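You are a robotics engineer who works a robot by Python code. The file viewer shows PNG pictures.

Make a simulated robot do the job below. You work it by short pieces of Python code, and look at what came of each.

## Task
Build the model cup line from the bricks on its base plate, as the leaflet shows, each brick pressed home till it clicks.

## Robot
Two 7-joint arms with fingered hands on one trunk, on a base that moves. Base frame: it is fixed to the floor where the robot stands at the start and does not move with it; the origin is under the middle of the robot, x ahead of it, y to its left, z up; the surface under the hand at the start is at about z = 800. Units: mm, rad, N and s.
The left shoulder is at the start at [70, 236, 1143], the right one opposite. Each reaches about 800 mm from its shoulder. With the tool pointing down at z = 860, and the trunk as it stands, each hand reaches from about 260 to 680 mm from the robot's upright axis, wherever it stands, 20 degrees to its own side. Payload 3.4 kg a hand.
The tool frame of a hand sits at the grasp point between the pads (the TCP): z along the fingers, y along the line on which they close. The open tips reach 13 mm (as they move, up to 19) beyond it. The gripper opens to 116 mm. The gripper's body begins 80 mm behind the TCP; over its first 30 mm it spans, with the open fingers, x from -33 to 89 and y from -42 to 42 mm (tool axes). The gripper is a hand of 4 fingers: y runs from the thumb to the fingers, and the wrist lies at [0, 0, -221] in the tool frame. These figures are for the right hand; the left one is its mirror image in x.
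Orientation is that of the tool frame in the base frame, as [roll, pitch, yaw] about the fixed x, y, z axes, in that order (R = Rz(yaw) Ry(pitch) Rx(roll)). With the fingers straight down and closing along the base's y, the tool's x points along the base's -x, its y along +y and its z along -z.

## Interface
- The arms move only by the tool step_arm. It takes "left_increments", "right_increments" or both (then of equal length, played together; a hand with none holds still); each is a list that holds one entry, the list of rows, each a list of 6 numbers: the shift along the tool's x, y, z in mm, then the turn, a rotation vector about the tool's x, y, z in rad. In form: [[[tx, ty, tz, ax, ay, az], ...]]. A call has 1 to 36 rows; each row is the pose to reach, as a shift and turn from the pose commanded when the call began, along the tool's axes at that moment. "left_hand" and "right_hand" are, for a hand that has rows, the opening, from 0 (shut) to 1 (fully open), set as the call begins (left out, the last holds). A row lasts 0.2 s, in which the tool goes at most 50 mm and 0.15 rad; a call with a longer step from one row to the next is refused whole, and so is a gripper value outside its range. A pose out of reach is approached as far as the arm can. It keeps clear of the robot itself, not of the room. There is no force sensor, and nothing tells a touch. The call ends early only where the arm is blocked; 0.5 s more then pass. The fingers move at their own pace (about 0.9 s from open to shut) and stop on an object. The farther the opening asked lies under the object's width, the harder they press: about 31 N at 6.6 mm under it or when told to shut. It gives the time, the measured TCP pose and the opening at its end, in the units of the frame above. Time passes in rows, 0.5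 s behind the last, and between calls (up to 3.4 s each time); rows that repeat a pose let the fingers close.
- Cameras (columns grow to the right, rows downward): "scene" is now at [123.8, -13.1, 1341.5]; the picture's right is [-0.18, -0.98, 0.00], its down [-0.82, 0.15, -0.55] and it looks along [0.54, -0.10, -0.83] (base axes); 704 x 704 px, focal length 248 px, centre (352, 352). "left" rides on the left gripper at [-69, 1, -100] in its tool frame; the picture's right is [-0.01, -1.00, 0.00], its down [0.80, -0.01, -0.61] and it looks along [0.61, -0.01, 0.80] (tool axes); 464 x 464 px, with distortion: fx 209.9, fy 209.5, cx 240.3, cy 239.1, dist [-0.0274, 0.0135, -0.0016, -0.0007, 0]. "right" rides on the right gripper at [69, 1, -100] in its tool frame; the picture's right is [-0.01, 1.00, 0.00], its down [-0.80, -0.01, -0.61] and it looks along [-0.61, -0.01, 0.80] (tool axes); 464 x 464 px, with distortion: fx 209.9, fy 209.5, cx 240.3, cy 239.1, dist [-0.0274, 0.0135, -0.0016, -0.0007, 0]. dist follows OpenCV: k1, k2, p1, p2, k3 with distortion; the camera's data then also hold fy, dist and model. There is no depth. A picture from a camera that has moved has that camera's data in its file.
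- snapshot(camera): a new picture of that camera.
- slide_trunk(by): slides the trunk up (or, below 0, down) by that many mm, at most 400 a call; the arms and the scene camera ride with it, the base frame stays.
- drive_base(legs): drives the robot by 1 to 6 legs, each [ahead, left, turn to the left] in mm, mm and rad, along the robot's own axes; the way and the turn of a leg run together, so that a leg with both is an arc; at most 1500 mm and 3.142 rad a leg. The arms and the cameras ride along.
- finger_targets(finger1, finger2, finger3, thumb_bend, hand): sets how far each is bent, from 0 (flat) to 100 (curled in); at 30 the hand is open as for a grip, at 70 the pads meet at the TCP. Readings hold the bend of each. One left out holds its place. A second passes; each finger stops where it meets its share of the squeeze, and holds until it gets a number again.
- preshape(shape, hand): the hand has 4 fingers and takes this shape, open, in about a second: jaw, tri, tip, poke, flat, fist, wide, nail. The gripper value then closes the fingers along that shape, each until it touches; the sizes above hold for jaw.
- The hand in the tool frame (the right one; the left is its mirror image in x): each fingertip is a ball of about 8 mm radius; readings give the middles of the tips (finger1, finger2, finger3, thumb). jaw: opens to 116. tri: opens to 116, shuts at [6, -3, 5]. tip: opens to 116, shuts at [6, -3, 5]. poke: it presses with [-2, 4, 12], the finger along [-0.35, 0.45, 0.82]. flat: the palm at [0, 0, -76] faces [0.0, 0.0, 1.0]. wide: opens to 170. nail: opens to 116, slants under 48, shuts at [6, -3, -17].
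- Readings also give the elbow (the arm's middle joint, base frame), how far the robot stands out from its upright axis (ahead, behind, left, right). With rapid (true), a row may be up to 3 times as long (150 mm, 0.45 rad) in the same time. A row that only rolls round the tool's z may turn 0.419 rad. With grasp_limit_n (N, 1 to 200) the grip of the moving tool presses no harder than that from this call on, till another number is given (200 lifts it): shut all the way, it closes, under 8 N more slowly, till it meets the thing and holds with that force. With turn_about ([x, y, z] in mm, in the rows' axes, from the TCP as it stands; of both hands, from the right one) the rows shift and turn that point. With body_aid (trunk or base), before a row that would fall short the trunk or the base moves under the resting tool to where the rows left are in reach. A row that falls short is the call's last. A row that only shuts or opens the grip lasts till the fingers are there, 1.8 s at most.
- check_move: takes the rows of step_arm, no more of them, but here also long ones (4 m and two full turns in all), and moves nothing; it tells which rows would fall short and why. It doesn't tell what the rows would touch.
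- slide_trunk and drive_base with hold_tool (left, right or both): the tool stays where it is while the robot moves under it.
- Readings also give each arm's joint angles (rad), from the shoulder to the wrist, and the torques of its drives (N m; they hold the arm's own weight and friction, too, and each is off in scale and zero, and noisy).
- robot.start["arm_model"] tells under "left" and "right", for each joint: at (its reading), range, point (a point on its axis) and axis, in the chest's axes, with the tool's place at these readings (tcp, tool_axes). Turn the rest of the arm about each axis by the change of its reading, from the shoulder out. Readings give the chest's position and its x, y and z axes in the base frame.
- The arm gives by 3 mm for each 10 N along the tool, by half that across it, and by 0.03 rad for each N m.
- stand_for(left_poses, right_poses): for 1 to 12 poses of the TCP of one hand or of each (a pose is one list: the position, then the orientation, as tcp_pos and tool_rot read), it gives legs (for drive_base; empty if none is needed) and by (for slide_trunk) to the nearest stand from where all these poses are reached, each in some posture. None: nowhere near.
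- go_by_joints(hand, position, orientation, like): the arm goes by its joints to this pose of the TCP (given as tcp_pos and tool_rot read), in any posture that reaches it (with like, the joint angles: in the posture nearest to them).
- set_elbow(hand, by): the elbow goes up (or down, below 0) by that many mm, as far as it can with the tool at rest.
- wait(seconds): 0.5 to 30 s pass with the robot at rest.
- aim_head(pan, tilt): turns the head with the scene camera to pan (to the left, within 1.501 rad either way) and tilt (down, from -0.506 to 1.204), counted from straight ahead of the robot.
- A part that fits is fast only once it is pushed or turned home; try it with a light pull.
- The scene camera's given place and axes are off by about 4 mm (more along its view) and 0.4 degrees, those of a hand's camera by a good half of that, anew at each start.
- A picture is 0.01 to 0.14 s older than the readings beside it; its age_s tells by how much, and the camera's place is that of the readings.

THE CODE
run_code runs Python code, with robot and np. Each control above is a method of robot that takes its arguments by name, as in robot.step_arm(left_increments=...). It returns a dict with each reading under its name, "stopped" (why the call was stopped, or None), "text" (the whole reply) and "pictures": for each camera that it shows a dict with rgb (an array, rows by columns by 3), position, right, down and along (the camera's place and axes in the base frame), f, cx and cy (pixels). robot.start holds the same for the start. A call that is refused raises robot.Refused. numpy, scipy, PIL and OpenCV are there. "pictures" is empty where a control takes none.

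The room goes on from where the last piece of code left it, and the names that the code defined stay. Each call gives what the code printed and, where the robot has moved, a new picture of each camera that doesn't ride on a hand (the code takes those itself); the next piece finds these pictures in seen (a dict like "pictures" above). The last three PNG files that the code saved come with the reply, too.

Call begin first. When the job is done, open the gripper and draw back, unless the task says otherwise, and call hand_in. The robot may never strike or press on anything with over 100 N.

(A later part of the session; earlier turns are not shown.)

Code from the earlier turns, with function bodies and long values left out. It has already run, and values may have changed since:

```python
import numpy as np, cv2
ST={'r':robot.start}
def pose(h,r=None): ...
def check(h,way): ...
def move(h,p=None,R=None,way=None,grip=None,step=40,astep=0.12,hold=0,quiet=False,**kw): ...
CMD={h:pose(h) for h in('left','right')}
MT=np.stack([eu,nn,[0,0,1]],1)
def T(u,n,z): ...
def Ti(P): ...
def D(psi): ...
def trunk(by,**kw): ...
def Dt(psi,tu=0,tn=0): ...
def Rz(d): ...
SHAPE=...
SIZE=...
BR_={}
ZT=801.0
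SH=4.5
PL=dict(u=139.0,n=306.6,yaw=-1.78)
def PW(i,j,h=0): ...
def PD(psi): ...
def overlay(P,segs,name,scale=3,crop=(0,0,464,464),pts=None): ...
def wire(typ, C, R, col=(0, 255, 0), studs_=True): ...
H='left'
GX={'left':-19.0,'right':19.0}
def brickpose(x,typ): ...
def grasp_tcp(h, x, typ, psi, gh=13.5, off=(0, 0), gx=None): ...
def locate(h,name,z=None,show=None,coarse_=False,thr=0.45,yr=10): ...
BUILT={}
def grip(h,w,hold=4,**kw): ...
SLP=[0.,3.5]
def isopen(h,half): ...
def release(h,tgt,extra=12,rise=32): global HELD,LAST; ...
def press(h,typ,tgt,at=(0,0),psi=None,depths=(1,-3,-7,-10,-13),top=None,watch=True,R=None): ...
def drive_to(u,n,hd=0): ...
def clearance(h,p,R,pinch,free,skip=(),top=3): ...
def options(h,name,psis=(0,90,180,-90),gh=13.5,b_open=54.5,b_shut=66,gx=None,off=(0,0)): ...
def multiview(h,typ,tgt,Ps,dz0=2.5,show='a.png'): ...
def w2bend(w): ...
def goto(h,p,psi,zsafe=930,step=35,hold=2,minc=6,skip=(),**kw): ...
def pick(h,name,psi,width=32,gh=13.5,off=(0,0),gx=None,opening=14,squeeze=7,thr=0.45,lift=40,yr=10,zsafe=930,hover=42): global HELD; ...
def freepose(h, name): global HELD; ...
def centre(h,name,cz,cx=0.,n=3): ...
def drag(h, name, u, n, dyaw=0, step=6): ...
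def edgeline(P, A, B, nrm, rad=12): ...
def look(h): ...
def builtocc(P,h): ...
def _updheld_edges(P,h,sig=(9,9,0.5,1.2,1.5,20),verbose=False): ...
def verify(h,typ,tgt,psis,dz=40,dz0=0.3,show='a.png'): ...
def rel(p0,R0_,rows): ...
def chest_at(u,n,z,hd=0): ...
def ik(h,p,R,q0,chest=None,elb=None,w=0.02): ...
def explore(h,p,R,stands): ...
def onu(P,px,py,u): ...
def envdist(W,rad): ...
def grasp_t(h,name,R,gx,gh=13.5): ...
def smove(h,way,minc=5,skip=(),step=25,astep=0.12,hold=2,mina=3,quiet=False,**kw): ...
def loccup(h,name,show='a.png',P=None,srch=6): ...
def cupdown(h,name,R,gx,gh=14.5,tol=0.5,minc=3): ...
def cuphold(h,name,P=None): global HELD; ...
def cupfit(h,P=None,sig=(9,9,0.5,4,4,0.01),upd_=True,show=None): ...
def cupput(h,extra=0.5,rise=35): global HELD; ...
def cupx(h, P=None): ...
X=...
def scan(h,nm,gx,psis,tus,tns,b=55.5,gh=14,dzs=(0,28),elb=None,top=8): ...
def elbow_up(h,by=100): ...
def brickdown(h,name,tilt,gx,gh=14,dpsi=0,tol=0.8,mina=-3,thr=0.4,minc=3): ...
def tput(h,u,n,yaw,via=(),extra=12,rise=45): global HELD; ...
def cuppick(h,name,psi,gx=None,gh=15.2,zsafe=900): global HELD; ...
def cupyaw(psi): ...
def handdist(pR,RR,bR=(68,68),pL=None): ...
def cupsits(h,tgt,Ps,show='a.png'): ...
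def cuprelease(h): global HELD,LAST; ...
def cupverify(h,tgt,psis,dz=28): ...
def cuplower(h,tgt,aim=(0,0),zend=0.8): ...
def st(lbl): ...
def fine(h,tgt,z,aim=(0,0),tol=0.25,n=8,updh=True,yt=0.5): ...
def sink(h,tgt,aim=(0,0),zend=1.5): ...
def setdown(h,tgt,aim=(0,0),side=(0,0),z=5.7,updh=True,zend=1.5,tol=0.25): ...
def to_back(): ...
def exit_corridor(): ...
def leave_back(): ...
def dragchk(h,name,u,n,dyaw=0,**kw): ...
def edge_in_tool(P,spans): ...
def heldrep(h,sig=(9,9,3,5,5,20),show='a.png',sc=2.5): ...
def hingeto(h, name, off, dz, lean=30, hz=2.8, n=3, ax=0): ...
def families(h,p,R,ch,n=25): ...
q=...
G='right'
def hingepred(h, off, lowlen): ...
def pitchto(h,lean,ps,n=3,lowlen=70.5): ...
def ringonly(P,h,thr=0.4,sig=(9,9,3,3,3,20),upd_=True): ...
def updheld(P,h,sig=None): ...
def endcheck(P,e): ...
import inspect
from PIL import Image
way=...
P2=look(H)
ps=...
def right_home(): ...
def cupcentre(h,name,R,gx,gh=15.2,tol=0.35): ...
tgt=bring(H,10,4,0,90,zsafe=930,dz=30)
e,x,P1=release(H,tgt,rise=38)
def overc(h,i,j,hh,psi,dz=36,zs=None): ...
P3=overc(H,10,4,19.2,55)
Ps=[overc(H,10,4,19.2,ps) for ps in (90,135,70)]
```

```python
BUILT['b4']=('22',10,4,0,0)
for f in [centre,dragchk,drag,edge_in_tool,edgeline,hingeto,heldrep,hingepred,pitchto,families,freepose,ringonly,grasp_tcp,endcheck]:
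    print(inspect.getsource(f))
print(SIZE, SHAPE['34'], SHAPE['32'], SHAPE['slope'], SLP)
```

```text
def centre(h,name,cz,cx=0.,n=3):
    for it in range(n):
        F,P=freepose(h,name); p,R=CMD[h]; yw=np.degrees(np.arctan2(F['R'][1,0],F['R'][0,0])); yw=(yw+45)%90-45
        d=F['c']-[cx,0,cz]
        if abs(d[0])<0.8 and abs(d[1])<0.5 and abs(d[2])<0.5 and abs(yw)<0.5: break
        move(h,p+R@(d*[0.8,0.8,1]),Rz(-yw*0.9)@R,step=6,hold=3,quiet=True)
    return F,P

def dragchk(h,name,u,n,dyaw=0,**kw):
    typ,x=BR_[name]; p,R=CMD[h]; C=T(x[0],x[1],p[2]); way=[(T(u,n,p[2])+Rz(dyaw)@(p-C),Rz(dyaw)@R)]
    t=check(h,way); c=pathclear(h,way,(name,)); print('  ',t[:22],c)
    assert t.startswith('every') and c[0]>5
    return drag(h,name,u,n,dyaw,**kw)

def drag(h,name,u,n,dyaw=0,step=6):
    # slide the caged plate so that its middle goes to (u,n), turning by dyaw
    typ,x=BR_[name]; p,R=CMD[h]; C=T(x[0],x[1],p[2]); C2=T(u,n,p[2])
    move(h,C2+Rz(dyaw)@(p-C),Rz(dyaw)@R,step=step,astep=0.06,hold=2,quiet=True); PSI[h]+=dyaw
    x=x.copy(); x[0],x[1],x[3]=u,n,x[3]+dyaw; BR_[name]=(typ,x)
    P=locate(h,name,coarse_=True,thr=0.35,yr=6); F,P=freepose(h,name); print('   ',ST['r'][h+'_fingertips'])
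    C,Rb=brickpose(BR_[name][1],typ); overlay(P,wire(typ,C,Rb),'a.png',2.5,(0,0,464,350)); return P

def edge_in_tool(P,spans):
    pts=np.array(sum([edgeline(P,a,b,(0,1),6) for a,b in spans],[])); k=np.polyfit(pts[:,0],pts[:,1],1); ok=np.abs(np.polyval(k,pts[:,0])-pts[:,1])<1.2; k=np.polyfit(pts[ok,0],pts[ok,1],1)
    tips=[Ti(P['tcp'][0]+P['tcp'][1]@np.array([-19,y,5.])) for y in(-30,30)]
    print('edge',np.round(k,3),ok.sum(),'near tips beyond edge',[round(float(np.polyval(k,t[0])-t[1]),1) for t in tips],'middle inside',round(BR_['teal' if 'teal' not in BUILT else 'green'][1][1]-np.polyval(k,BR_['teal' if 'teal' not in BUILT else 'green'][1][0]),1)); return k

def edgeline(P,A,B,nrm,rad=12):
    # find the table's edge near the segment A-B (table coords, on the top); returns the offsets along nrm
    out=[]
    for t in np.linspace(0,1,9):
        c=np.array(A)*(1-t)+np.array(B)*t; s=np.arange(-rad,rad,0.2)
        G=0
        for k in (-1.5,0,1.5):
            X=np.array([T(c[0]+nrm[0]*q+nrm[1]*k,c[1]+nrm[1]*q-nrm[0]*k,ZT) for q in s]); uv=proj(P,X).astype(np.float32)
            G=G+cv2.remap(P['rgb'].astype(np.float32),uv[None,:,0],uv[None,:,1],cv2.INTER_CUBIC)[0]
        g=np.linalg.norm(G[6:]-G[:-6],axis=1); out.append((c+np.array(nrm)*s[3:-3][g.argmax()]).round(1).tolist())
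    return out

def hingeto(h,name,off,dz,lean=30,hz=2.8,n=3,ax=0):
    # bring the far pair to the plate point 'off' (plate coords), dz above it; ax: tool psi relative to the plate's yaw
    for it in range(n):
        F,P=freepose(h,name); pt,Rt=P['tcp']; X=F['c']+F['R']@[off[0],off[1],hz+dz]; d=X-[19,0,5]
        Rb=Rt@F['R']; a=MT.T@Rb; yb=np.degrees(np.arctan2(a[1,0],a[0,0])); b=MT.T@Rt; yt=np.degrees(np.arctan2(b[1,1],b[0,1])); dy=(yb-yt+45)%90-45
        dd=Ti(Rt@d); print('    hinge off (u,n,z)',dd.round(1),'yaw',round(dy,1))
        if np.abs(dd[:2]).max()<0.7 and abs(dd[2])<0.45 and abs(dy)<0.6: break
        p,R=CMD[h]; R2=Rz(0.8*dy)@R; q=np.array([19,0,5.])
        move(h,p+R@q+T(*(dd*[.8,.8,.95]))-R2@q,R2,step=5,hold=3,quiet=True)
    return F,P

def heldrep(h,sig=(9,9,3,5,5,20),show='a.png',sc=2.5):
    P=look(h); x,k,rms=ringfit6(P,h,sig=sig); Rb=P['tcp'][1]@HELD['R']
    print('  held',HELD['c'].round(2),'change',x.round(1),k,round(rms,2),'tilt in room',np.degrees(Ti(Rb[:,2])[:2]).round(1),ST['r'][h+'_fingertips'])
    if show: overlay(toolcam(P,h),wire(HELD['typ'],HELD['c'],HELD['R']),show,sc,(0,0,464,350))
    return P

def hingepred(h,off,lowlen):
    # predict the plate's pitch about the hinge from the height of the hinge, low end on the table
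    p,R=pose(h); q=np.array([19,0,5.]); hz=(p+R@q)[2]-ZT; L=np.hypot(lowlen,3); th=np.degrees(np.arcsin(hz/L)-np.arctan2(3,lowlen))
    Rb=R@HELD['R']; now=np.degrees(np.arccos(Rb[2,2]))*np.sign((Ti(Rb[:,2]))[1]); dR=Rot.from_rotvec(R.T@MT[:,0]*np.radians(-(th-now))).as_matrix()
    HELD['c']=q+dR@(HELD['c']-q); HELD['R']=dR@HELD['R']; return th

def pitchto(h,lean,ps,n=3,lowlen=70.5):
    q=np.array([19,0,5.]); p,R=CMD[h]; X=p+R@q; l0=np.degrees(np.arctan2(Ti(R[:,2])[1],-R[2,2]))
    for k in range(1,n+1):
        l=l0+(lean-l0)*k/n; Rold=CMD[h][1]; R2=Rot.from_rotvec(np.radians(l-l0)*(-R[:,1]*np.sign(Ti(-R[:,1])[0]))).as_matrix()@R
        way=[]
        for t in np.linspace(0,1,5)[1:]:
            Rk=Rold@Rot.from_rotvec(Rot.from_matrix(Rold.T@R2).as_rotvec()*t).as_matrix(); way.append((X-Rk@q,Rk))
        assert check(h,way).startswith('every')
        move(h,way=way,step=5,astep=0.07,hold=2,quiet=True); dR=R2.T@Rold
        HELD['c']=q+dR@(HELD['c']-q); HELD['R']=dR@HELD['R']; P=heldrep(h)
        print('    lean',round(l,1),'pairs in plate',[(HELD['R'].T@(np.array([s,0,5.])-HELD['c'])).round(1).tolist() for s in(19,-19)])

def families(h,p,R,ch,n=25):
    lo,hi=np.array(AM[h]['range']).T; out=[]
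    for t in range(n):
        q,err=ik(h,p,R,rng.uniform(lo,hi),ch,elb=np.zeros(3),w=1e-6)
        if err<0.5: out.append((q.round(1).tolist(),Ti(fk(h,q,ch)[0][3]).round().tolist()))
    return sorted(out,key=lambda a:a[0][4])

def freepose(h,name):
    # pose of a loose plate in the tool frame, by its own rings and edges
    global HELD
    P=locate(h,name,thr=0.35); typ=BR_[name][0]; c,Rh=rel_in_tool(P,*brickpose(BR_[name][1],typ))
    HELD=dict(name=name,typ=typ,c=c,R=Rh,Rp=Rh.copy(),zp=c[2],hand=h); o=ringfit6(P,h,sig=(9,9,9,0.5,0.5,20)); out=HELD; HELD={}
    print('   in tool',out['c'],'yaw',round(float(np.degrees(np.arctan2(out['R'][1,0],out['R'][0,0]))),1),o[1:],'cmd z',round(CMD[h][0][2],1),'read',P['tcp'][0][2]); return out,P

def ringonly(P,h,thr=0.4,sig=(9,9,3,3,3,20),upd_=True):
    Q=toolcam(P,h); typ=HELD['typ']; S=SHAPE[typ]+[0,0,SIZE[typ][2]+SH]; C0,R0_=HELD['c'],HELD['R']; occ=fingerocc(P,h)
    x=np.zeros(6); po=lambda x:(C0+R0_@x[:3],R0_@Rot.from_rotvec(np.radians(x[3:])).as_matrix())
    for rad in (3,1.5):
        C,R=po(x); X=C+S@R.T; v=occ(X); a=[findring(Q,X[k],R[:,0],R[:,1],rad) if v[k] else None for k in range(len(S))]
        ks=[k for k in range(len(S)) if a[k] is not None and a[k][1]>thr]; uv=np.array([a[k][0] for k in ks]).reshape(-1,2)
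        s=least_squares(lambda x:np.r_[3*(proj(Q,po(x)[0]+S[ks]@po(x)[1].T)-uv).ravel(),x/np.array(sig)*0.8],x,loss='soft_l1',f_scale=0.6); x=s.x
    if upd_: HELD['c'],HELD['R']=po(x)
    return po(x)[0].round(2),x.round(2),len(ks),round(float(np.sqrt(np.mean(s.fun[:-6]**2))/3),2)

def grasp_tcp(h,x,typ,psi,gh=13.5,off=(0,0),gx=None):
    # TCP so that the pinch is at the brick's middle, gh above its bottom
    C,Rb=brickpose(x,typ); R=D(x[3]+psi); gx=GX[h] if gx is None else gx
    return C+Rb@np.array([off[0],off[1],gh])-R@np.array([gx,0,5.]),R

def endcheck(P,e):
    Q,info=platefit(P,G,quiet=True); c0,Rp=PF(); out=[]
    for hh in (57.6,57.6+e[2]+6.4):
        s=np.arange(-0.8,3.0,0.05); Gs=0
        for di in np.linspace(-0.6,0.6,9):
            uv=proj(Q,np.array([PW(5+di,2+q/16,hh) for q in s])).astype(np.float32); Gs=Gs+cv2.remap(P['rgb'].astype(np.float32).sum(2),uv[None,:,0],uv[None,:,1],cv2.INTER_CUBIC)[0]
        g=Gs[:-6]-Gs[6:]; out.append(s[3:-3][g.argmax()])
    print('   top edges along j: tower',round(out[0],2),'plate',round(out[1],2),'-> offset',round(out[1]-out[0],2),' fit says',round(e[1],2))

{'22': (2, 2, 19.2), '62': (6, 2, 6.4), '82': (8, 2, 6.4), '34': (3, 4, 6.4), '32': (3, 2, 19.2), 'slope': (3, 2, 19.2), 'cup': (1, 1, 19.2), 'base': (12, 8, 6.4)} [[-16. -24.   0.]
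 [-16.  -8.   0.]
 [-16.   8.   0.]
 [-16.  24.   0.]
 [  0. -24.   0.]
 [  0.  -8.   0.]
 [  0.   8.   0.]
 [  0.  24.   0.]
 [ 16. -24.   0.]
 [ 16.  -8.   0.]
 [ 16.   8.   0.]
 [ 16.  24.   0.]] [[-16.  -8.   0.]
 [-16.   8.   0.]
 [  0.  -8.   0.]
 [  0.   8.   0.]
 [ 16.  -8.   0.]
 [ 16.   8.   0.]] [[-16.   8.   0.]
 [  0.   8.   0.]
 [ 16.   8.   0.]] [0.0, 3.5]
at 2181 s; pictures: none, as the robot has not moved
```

```python
goto(H,T(100,340,960),90,960,quiet=True)
goto(H,T(-100,340,960),90,960,quiet=True)
trunk(1250-ST['r']['chest position'][2]); drive_to(22,5)
options(H,'white',psis=(90,270))
```

```text
chest [-24.0, -82.4, 1253.1] None
robot u,n [20.  5.] heading -0.1 None
   chest [18.2  4.6  0.1]
90 0 [(10.3, 'red'), (163.5, 'c3'), (169.1, 'leaflet')] [(20.5, 'red')]
270 180 [(28.6, 'red'), (144.6, 'leaflet'), (157.9, 'c3')] [(30.8, 'red')]
at 2188 s; pictures: scene
```

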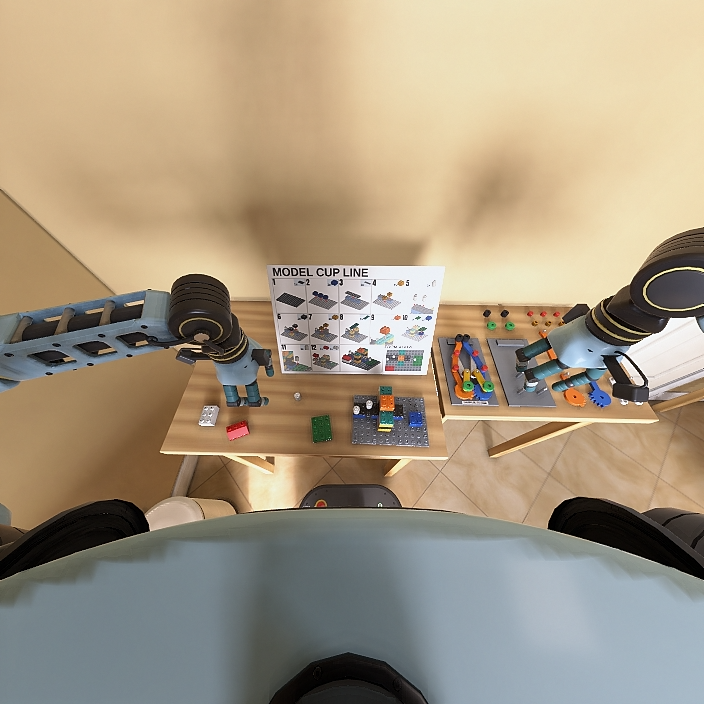

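```python
pick(H,'white',270,32,zsafe=910,thr=0.35)
Image.open('b.png').save('c.png')
P=tput(H,-182,322,-91.7,via=[T(-300,370,890),T(-182,345,890)])
print(BR_['white'])
```

```text
left at [450.4 208.7 861.9] err [-2.1 -0.3  0.4] rot err [-0.001 -0.006 -0.004] w 45.5
white [-348.45   334.721  824.7    -90.154] rings 6 rms 0.1
white [-346.851  335.754  824.7    -90.358] rings 6 rms 0.18
  off [ 0.677 -0.484 -0.2  ] -0.07
white [-348.7    337.237  824.7    -90.104] rings 6 rms 0.31
  off [-0.493  0.555 -1.3  ] 0.12
white [-348.869  335.477  824.7    -90.177] rings 6 rms 0.26
  off [ 0.193 -0.466  0.1  ] 0.05
grip 34 -> 34.7 [[-19.0, 24.9, 4.0], [18.3, 23.5, 4.0], [19.0, -24.8, 5.0], [-18.5, -24.0, 5.2]] z 819.6
grip 25 -> 25.6 [[-18.9, 21.8, 4.6], [18.6, 15.8, 4.1], [19.0, -16.3, 3.1], [-18.7, -22.1, 5.4]] z 819.9
white [-347.585  335.137  824.7    -89.98 ] rings 6 rms 0.3
  held [-17.33   0.44  21.05] x [-1.9 -0.3 -2.3 -0.6  1.5  0.1  0.1] rms 0.36 6
in hand [-17.33    0.438  21.046]
lifted [-17.658   0.48   20.87 ]
tool z [ 0.006 -0.009 -1.   ] psi 178 [(18.6, 'c3'), (20.2, 'red'), (57.3, 'green')]
left at [-179.4  338.5  844.4] hand path (33.5, 'c3') arm path (188.2, 'leaflet') arm now (191.6, 'leaflet') elbow [-438.  210. 1172.]
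grip 44 -> 44.4 [[-19.6, 30.6, 4.7], [18.5, 29.9, 4.3], [18.8, -28.9, 5.5], [-19.0, -30.4, 4.3]] z 820.4
white [-184.206  322.039  824.7    -92.313] rings 6 rms 0.09
('32', array([-184.206,  322.039,  824.7  ,  -92.313]))
at 2212 s; pictures: scene, b.png, c.png, a.png
```

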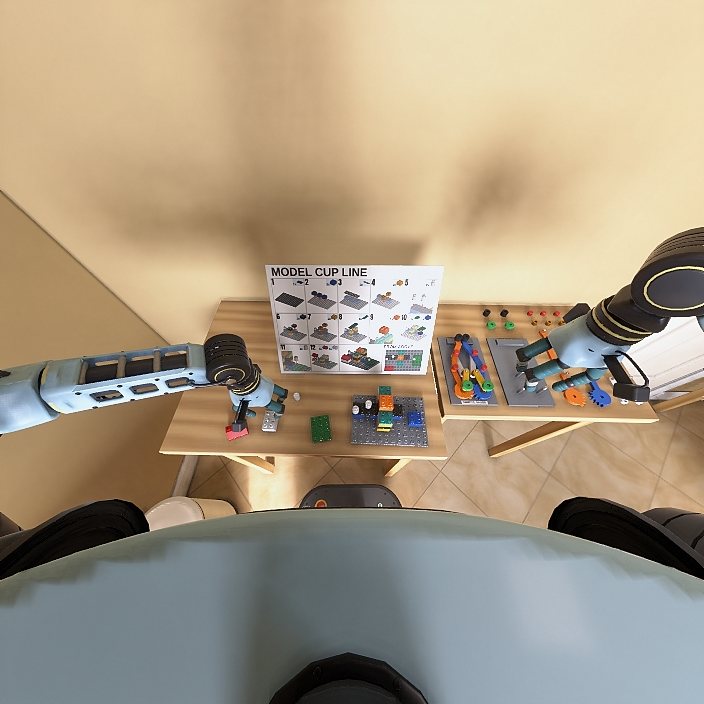

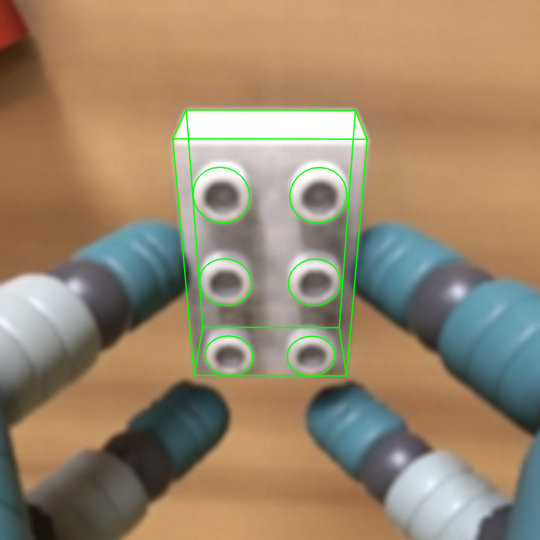

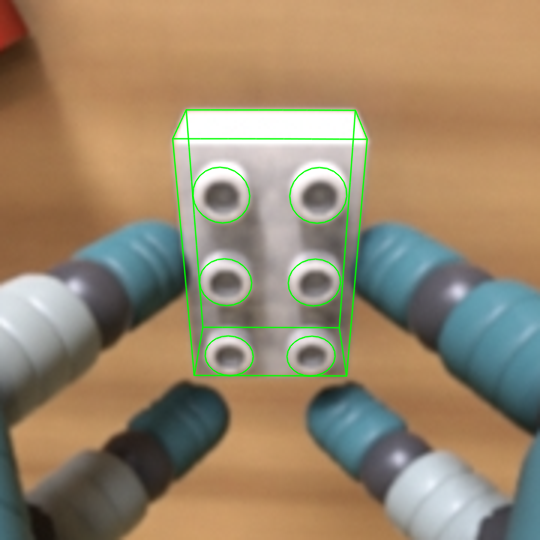

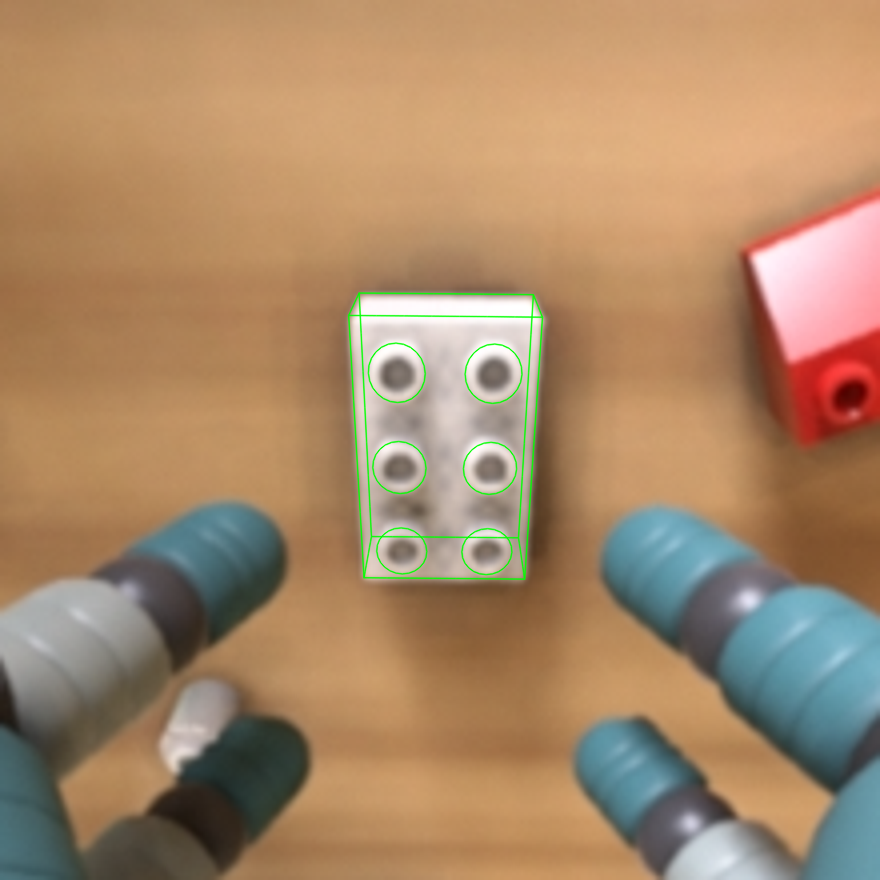

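```python
typ,x=BR_['green']; x[2]=ZT+6.4+SH
p,R=grasp_tcp(H,x,typ,90,8.8,(0,0),0); print(Ti(p),clearance(H,p,R,w2bend(80),w2bend(80),('green',)))
goto(H,p+[0,0,40],90+x[3],zsafe=890,grip=80/116,hold=3)
P=locate(H,'green',show='b.png',coarse_=True,thr=0.35); typ,x=BR_['green']; p,R=grasp_tcp(H,x,typ,90,8.8,(0,0),0)
move(H,p+(CMD[H][0]-pose(H)[0])+[0,0,14],R,step=10,hold=3,quiet=True)
F,P=centre(H,'green',27)
C,Rb=brickpose(BR_['green'][1],typ); overlay(P,wire(typ,C,Rb),'a.png',2.5,(0,0,464,350))
```

```text
[-55.513 304.272 814.8  ] [(36.1, 'c3'), (59.1, 'c1'), (62.6, 'kplate')]
left at [303.9 -52.1 855.7] err [-1.3 -2.   0.9] rot err [ 0.004 -0.004 -0.002] w 78.6
green [-53.198 303.792 811.9     9.725] rings 12 rms 0.31
green [-54.06  304.459 811.9     9.57 ] rings 12 rms 0.31
   in tool [ 0.145 -0.053 27.4  ] yaw 0.0 (12, 0.3316923520437574) cmd z 827.9 read 829.0
at 2217 s; pictures: scene, b.png, a.png
```

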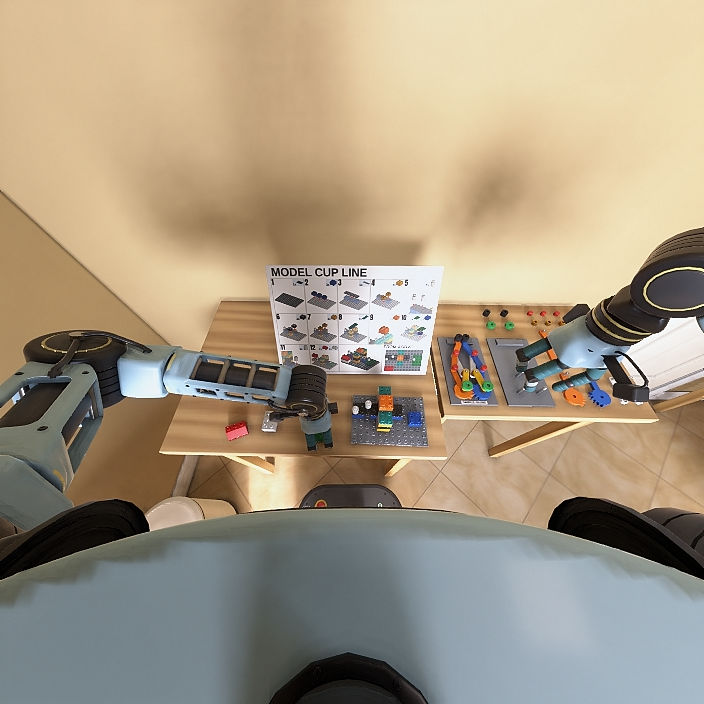

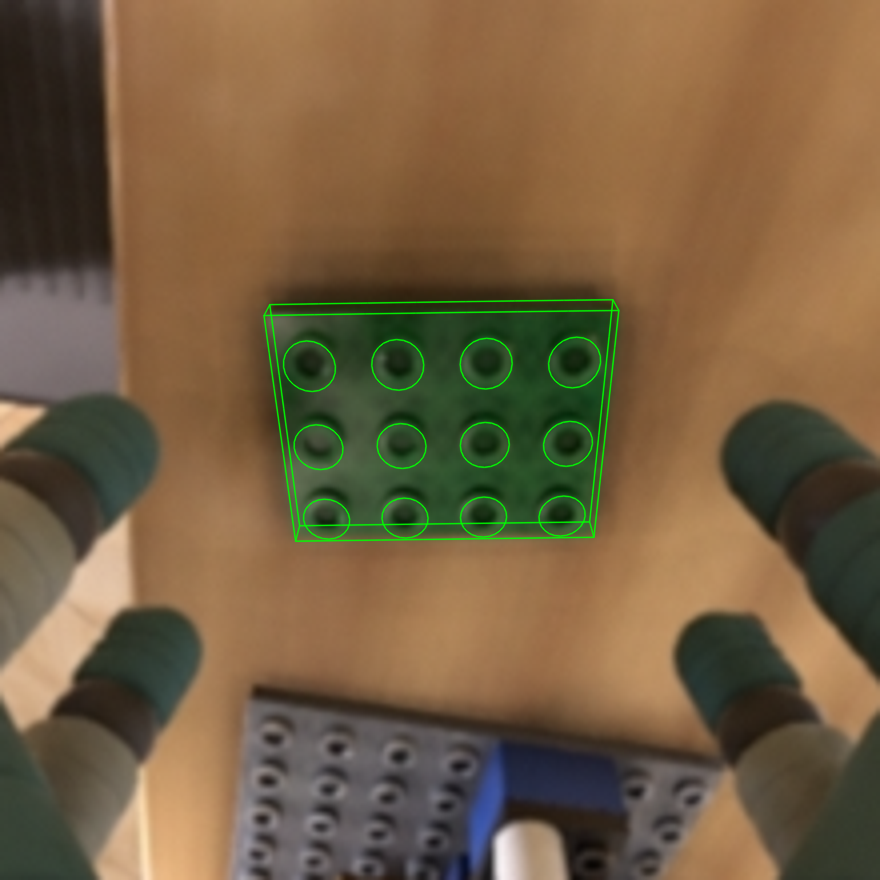

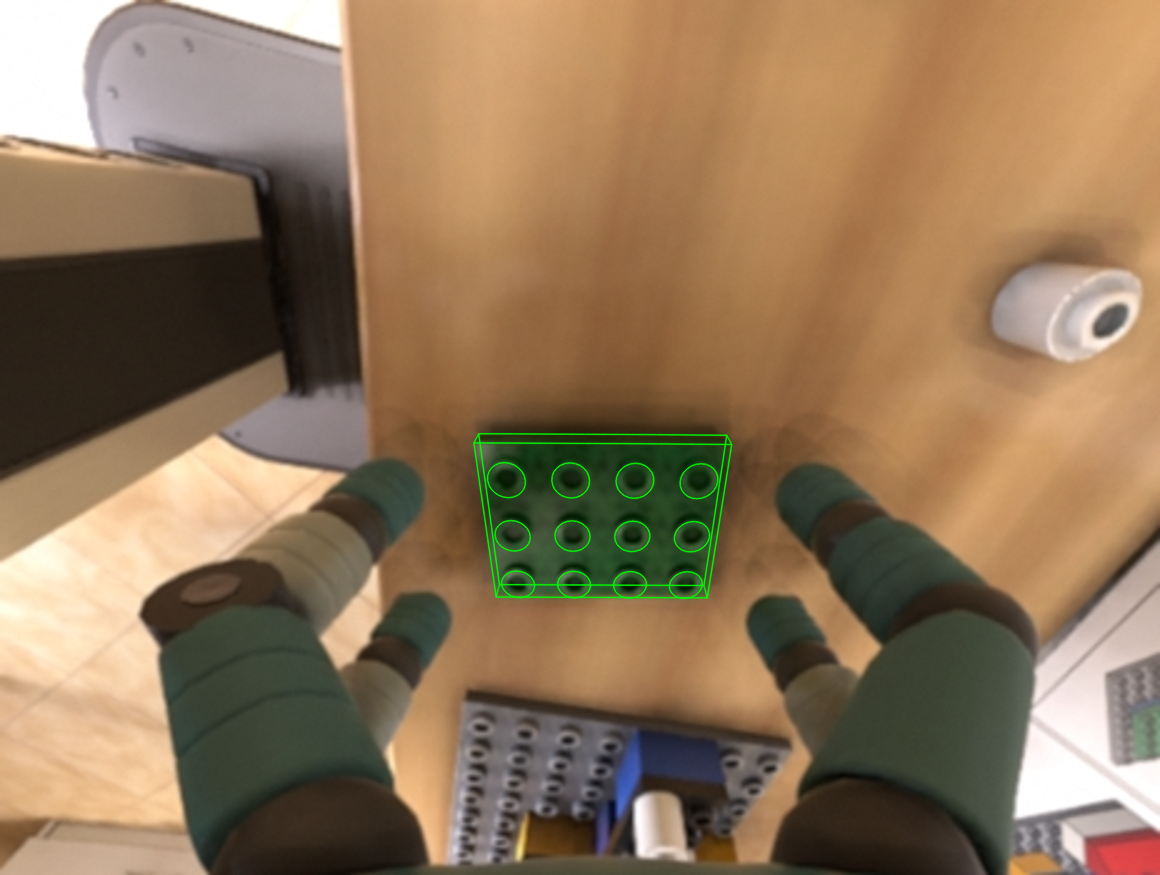

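```python
grip(H,72,hold=2)
move(H,CMD[H][0]-[0,0,10],step=5,hold=3,quiet=True)
F,P=centre(H,'green',13.8,n=4)
grip(H,63,grasp_limit_n=2,hold=6)
F,P=freepose(H,'green'); C,Rb=brickpose(BR_['green'][1],typ); overlay(P,wire(typ,C,Rb),'a.png',2.5,(0,0,464,350))
print(ST['r']['left_joint torques'])
```

```text
grip 72 -> 71.3 [[-18.4, 43.3, 5.0], [18.6, 43.6, 4.8], [18.8, -42.7, 4.5], [-19.4, -44.1, 4.5]] z 829.1
green [-53.695 304.255 811.9     9.384] rings 12 rms 0.29
   in tool [ 0.039 -0.15  18.018] yaw 0.2 (12, 0.3294322270048181) cmd z 817.9 read 818.9
green [-54.998 304.063 811.9     9.407] rings 12 rms 0.25
   in tool [ 0.441 -0.222 13.932] yaw 0.2 (12, 0.2673930878890351) cmd z 813.7 read 814.3
grip 63 -> 63.6 [[-19.2, 40.0, 4.0], [19.6, 39.7, 5.1], [19.0, -39.3, 5.5], [-19.2, -40.8, 5.5]] z 814.3
green [-55.069 303.243 811.9     8.937] rings 12 rms 0.24
   in tool [ 0.121  0.578 13.801] yaw 0.7 (12, 0.2552648433016634) cmd z 813.7 read 814.3
[9.24, -0.04, 5.13, 3.51, 0.04, 0.0, -0.09]
at 2222 s; pictures: scene, a.png
```

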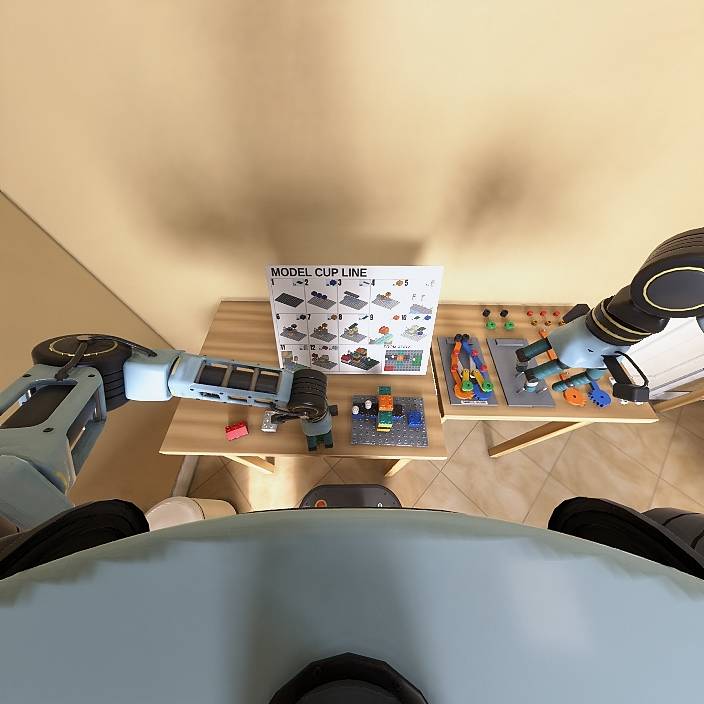

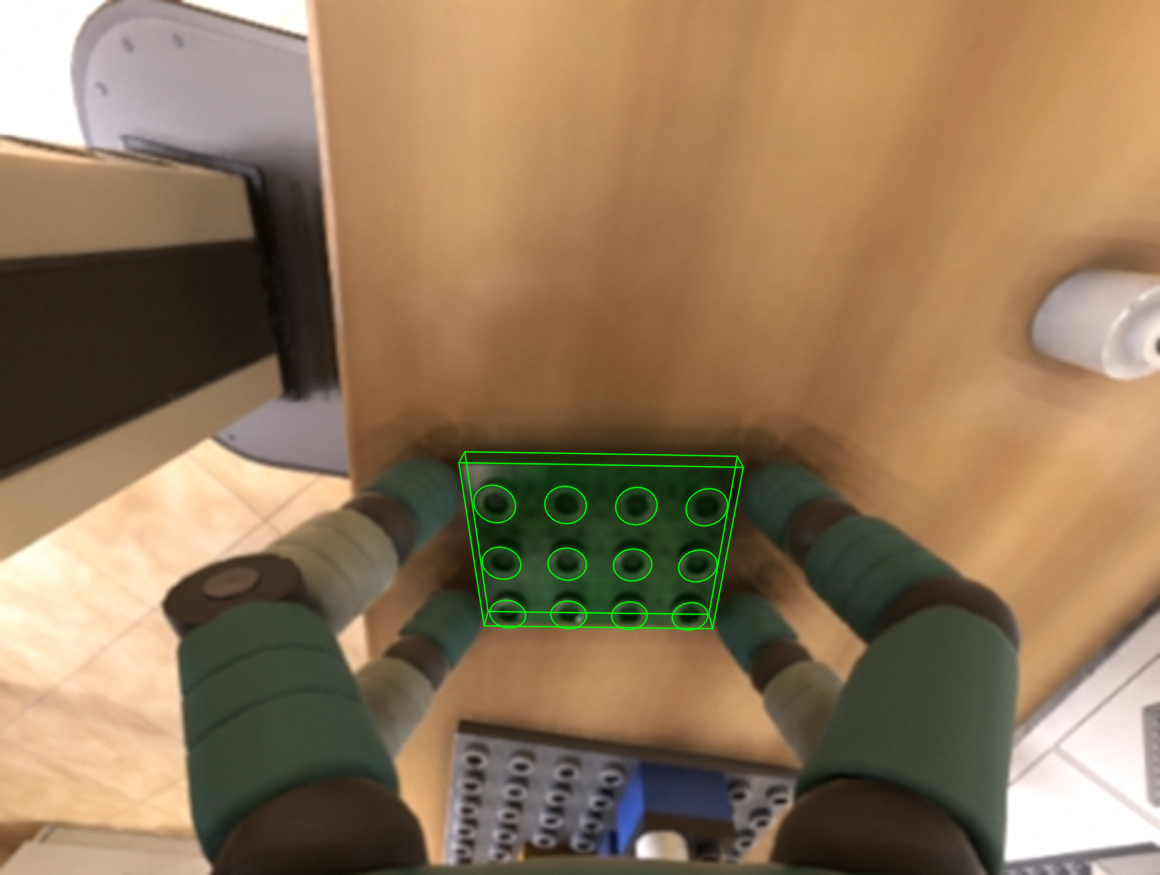

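```python
P=dragchk(H,'green',-53,283,-10.6)
P=dragchk(H,'green',-53.5,264,0)
k=edge_in_tool(P,[((-125,243),(-90,242)),((-20,240),(20,239))])
```

```text
every row is in reach
 (47.5, 'c1', array([-53., 284., 814.]))
green [-52.337 283.14  811.9    -2.193] rings 12 rms 0.47
green [-52.337 283.139 811.9    -2.191] rings 12 rms 0.48
   in tool [-1.013  0.004 13.261] yaw 1.5 (12, 0.5760404095403565) cmd z 813.7 read 814.2
    [[-19.2, 40.0, 4.0], [19.6, 39.7, 5.1], [19.0, -39.3, 5.5], [-19.2, -40.8, 5.5]]
   every row is in reach
 (48.2, 'c1', array([-54., 275., 814.]))
green [-52.446 265.587 811.9    -2.247] rings 12 rms 0.54
green [-52.446 265.588 811.9    -2.249] rings 12 rms 0.54
   in tool [-0.861 -0.155 13.613] yaw 1.5 (12, 0.5342808479644123) cmd z 813.7 read 815.5
    [[-19.2, 40.0, 4.0], [19.6, 39.7, 5.1], [19.0, -39.3, 5.5], [-19.2, -40.8, 5.5]]
edge [ -0.027 238.127] 16 near tips beyond edge [-55.7, 4.3] middle inside 26.1
at 2225 s; pictures: scene, a.png
```

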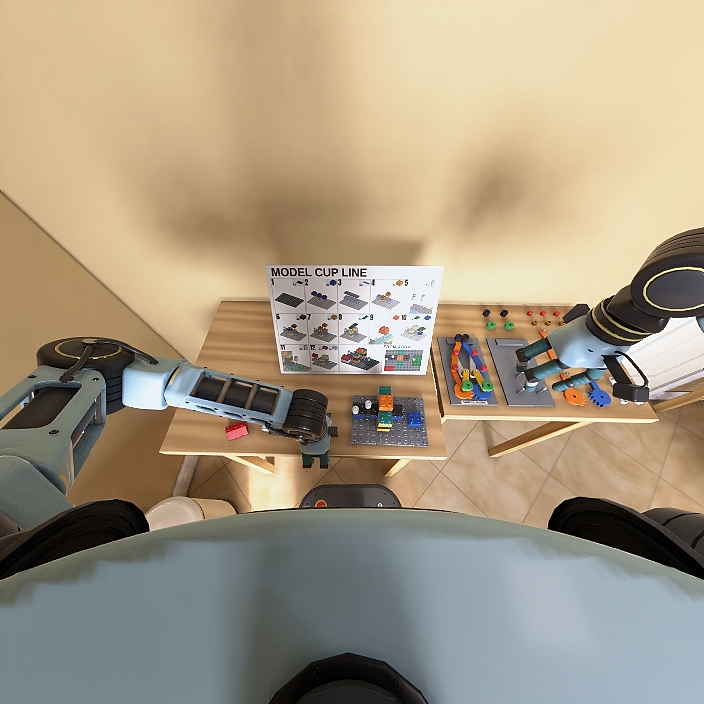

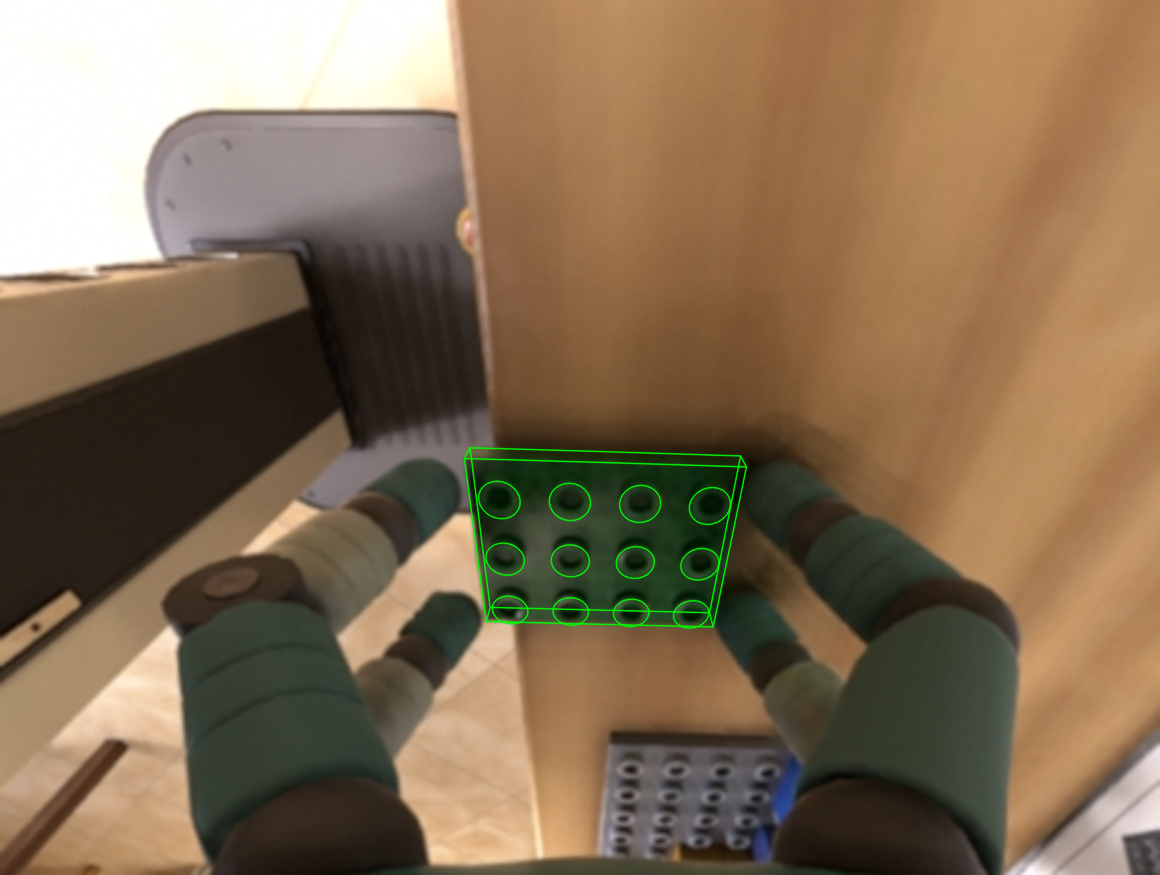

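```python
x=BR_['green'][1]
P=dragchk(H,'green',x[0]-0.4,x[1]-12.5,0,step=4)
k=edge_in_tool(P,[((-125,243),(-90,242)),((-20,240),(20,239))])
grip(H,80,grasp_limit_n=200,hold=3); assert isopen(H,32)
move(H,CMD[H][0]+[0,0,35],step=8,hold=3,quiet=True)
P=locate(H,'green',show='b.png',thr=0.35); k=edge_in_tool(P,[((-125,243),(-90,242)),((-20,240),(20,239))])
```

```text
every row is in reach
 (52.3, 'c1', array([-55., 259., 814.]))
green [-54.176 251.664 811.9    -2.322] rings 12 rms 0.42
green [-54.185 251.659 811.9    -2.318] rings 12 rms 0.42
   in tool [-0.837 -0.171 13.763] yaw 1.5 (12, 0.5411822507105631) cmd z 813.7 read 814.7
    [[-19.2, 40.0, 4.0], [19.6, 39.7, 5.1], [19.0, -39.3, 5.5], [-19.2, -40.8, 5.5]]
edge [ -0.026 237.278] 18 near tips beyond edge [-42.7, 17.3] middle inside 13.0
grip 80 -> 80.3 [[-19.1, 46.6, 4.4], [18.9, 48.0, 4.2], [18.8, -47.8, 5.2], [-19.3, -47.4, 4.6]] z 814.8
green [-53.829 251.625 811.9    -1.65 ] rings 12 rms 0.57
edge [ -0.027 237.004] 18 near tips beyond edge [-42.1, 17.9] middle inside 13.2
at 2229 s; pictures: scene, a.png, b.png
```

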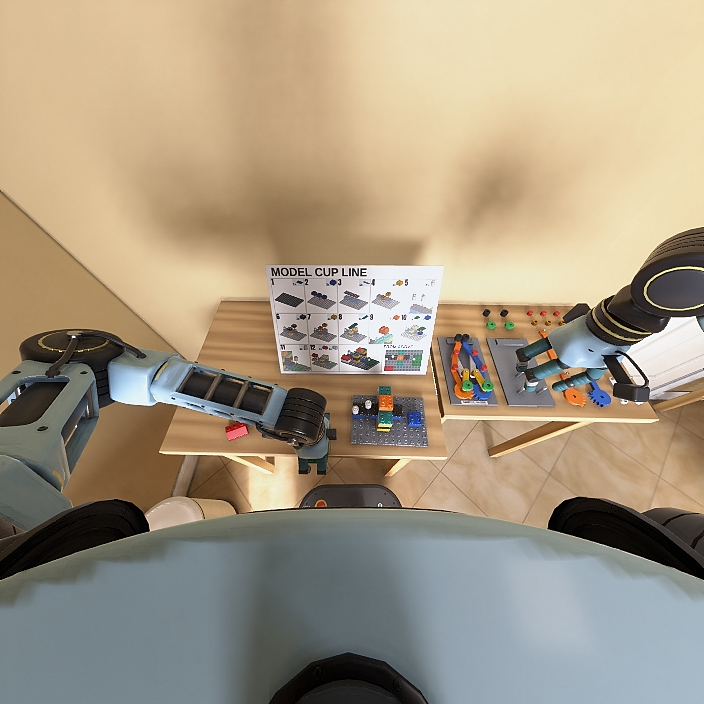

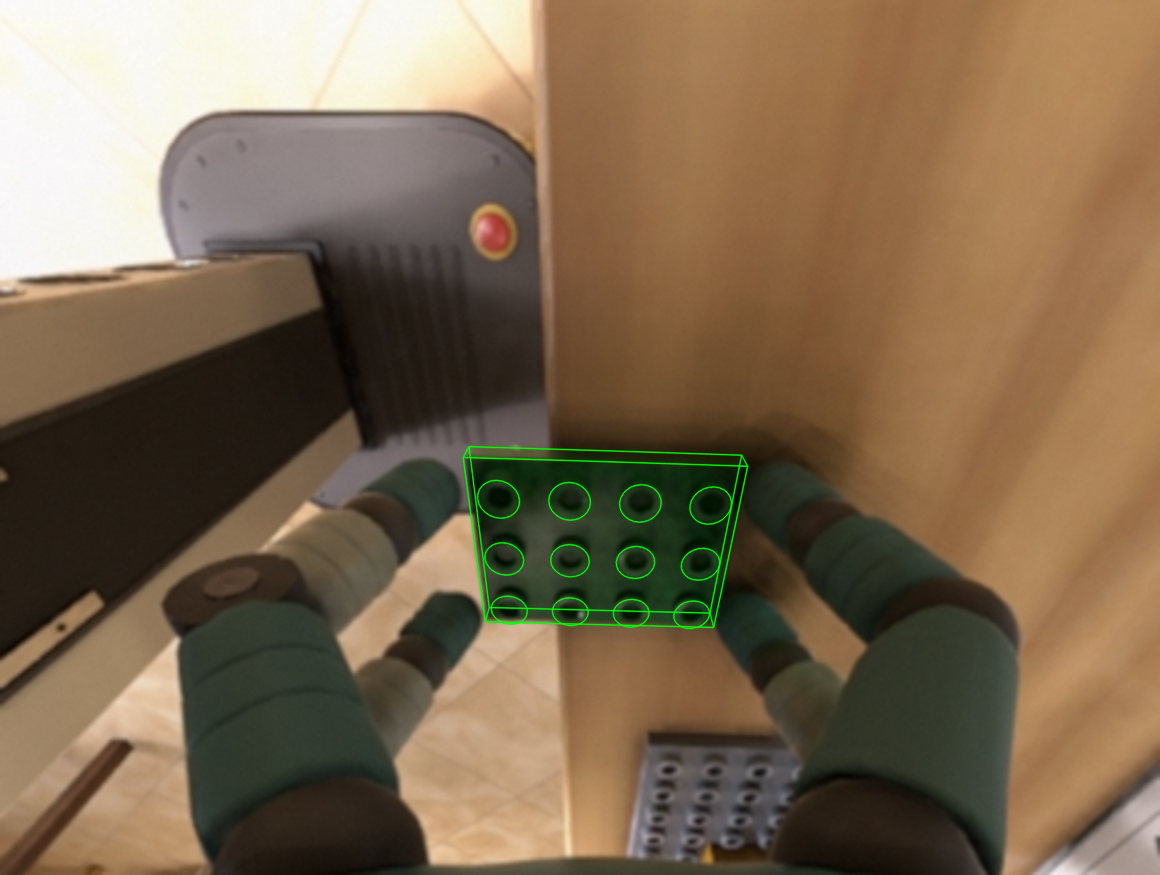

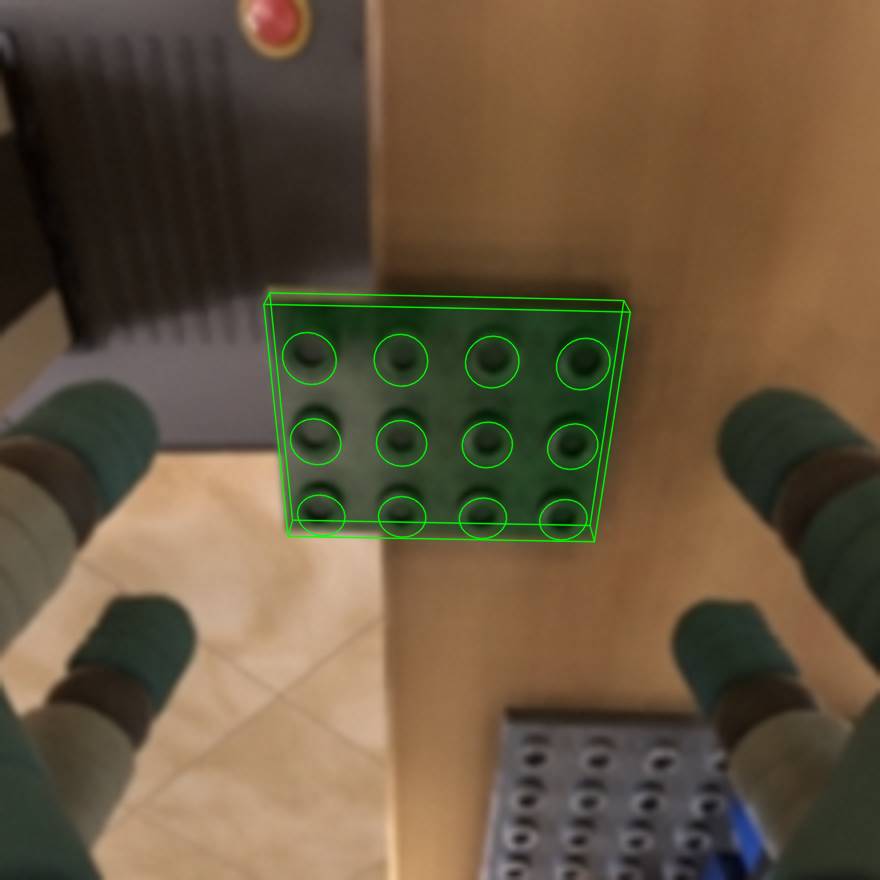

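```python
goto(H,T(-320,340,990),90,930,grip=44/116,quiet=True)
drive_to(-70,30); trunk(1280-ST['r']['chest position'][2])
x=BR_['green'][1]; ps=x[3]; q=np.array([19,0,5.])
X=T(x[0],x[1],ZT)+MT@Rz(ps)@np.array([0,-25,2.8]); X2=X+T(0,30,24)
way=[(T(150,390,970),D(0)),(T(-50,330,940),D(0))]+[(X+[0,0,dz]-Dt(ps,l,0)@q,Dt(ps,l,0)) for dz,l in((70,15),(30,30),(0,30))]+[(X2-Dt(ps,l,0)@q,Dt(ps,l,0)) for l in(30,10,-10,-27)]
print(check(G,way)[:600])
print(check(G,[(T(150,390,970),D(0)),(T(-50,330,940),D(0)),(T(-184,322,890),D(0)),(T(-184,322,830),D(0))])[:400])
for p,R in way[2:]: print(clearance(G,p,R,w2bend(62),w2bend(62),('green',)))
```

```text
left hand would fall short: row 2 (row 2: joint 4 at its end (1 is at the shoulder); short by 245.0 mm and 0.017 rad; another posture of the arm reaches the last pose; with body_aid the robot looks for a place from which the rows are in reach)
left fingertips at the last pose, as now bent (base frame): [[388.0, 220.0, 986.0], [375.0, 184.0, 986.0], [465.0, 152.0, 986.0], [478.0, 188.0, 986.0]]
Traceback (most recent call last):
  File "code255", line 1, in <module>
    goto(H,T(-320,340,990),90,930,grip=44/116,quiet=True)
    ~~~~^^^^^^^^^^^^^^^^^^^^^^^^^^^^^^^^^^^^^^^^^^^^^^^^^
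  File "code72", line 23, in goto
    if not t.startswith('every'): print(t); raise Exception('not in reach')
                                            ^^^^^^^^^^^^^^^^^^^^^^^^^^^^^^^
Exception: not in reach
at 2229 s; pictures: scene
```

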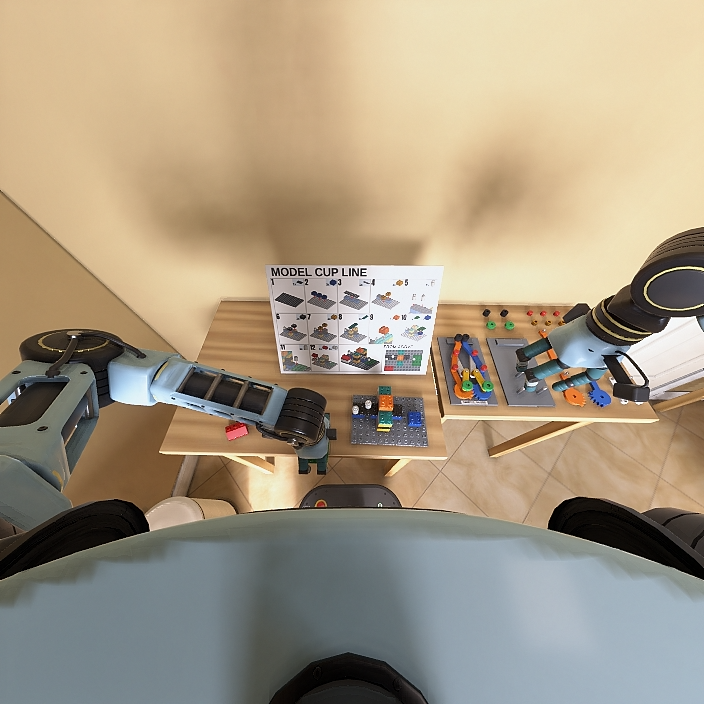

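```python
smove(H,[(T(-60,300,885),D(90)),(T(-200,350,930),D(90)),(T(-330,350,975),D(90))],step=35,grip=44/116)
drive_to(-70,30); trunk(1280-ST['r']['chest position'][2])
x=BR_['green'][1]; ps=x[3]; q=np.array([19,0,5.])
X=T(x[0],x[1],ZT)+MT@Rz(ps)@np.array([0,-25,2.8]); X2=X+T(0,30,24)
way=[(T(150,390,970),D(0)),(T(-50,330,940),D(0))]+[(X+[0,0,dz]-Dt(ps,l,0)@q,Dt(ps,l,0)) for dz,l in((70,15),(30,30),(0,30))]+[(X2-Dt(ps,l,0)@q,Dt(ps,l,0)) for l in(30,10,-10,-27)]
print(check(G,way)[:600])
print(check(G,[(T(150,390,970),D(0)),(T(-50,330,940),D(0)),(T(-184,322,890),D(0)),(T(-184,322,830),D(0))])[:400])
for p,R in way[2:]: print(clearance(G,p,R,w2bend(62),w2bend(62),('green',)))
```

```text
left at [-328.3  348.3  975.2] hand path (27.4, 'green') arm path (225.8, 'leaflet') arm now (292.0, 'leaflet') elbow [-487.   92. 1246.]
robot u,n [-68.  24.] heading -0.1 None
   chest [-69.4  30.3   0. ]
chest [51.5, 56.8, 1278.0] None
every row is in reach
right fingertips at the last pose, as now bent (base frame): [[267.0, -11.0, 829.0], [299.0, -23.0, 812.0], [282.0, -68.0, 812.0], [250.0, -56.0, 829.0]]
every row is in reach
right fingertips at the last pose, as now bent (base frame): [[354.0, 96.0, 826.0], [390.0, 83.0, 827.0], [374.0, 38.0, 826.0], [338.0, 51.0, 826.0]]
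[(78.9, 'c1'), (86.5, 'kplate'), (89.8, 'b1')]
[(77.9, 'c1'), (79.1, 'kplate'), (80.4, 'b1')]
[(76.7, 'white'), (77.9, 'b1'), (78.0, 'kplate')]
[(53.2, 'c1'), (53.8, 'kplate'), (55.0, 'b1')]
[(47.4, 'c1'), (49.2, 'kplate'), (49.9, 'b1')]
[(32.2, 'c1'), (40.4, 'kplate'), (42.7, 'b1')]
[(20.7, 'c1'), (26.7, 'kplate'), (30.5, 'b1')]
at 2235 s; pictures: scene
```

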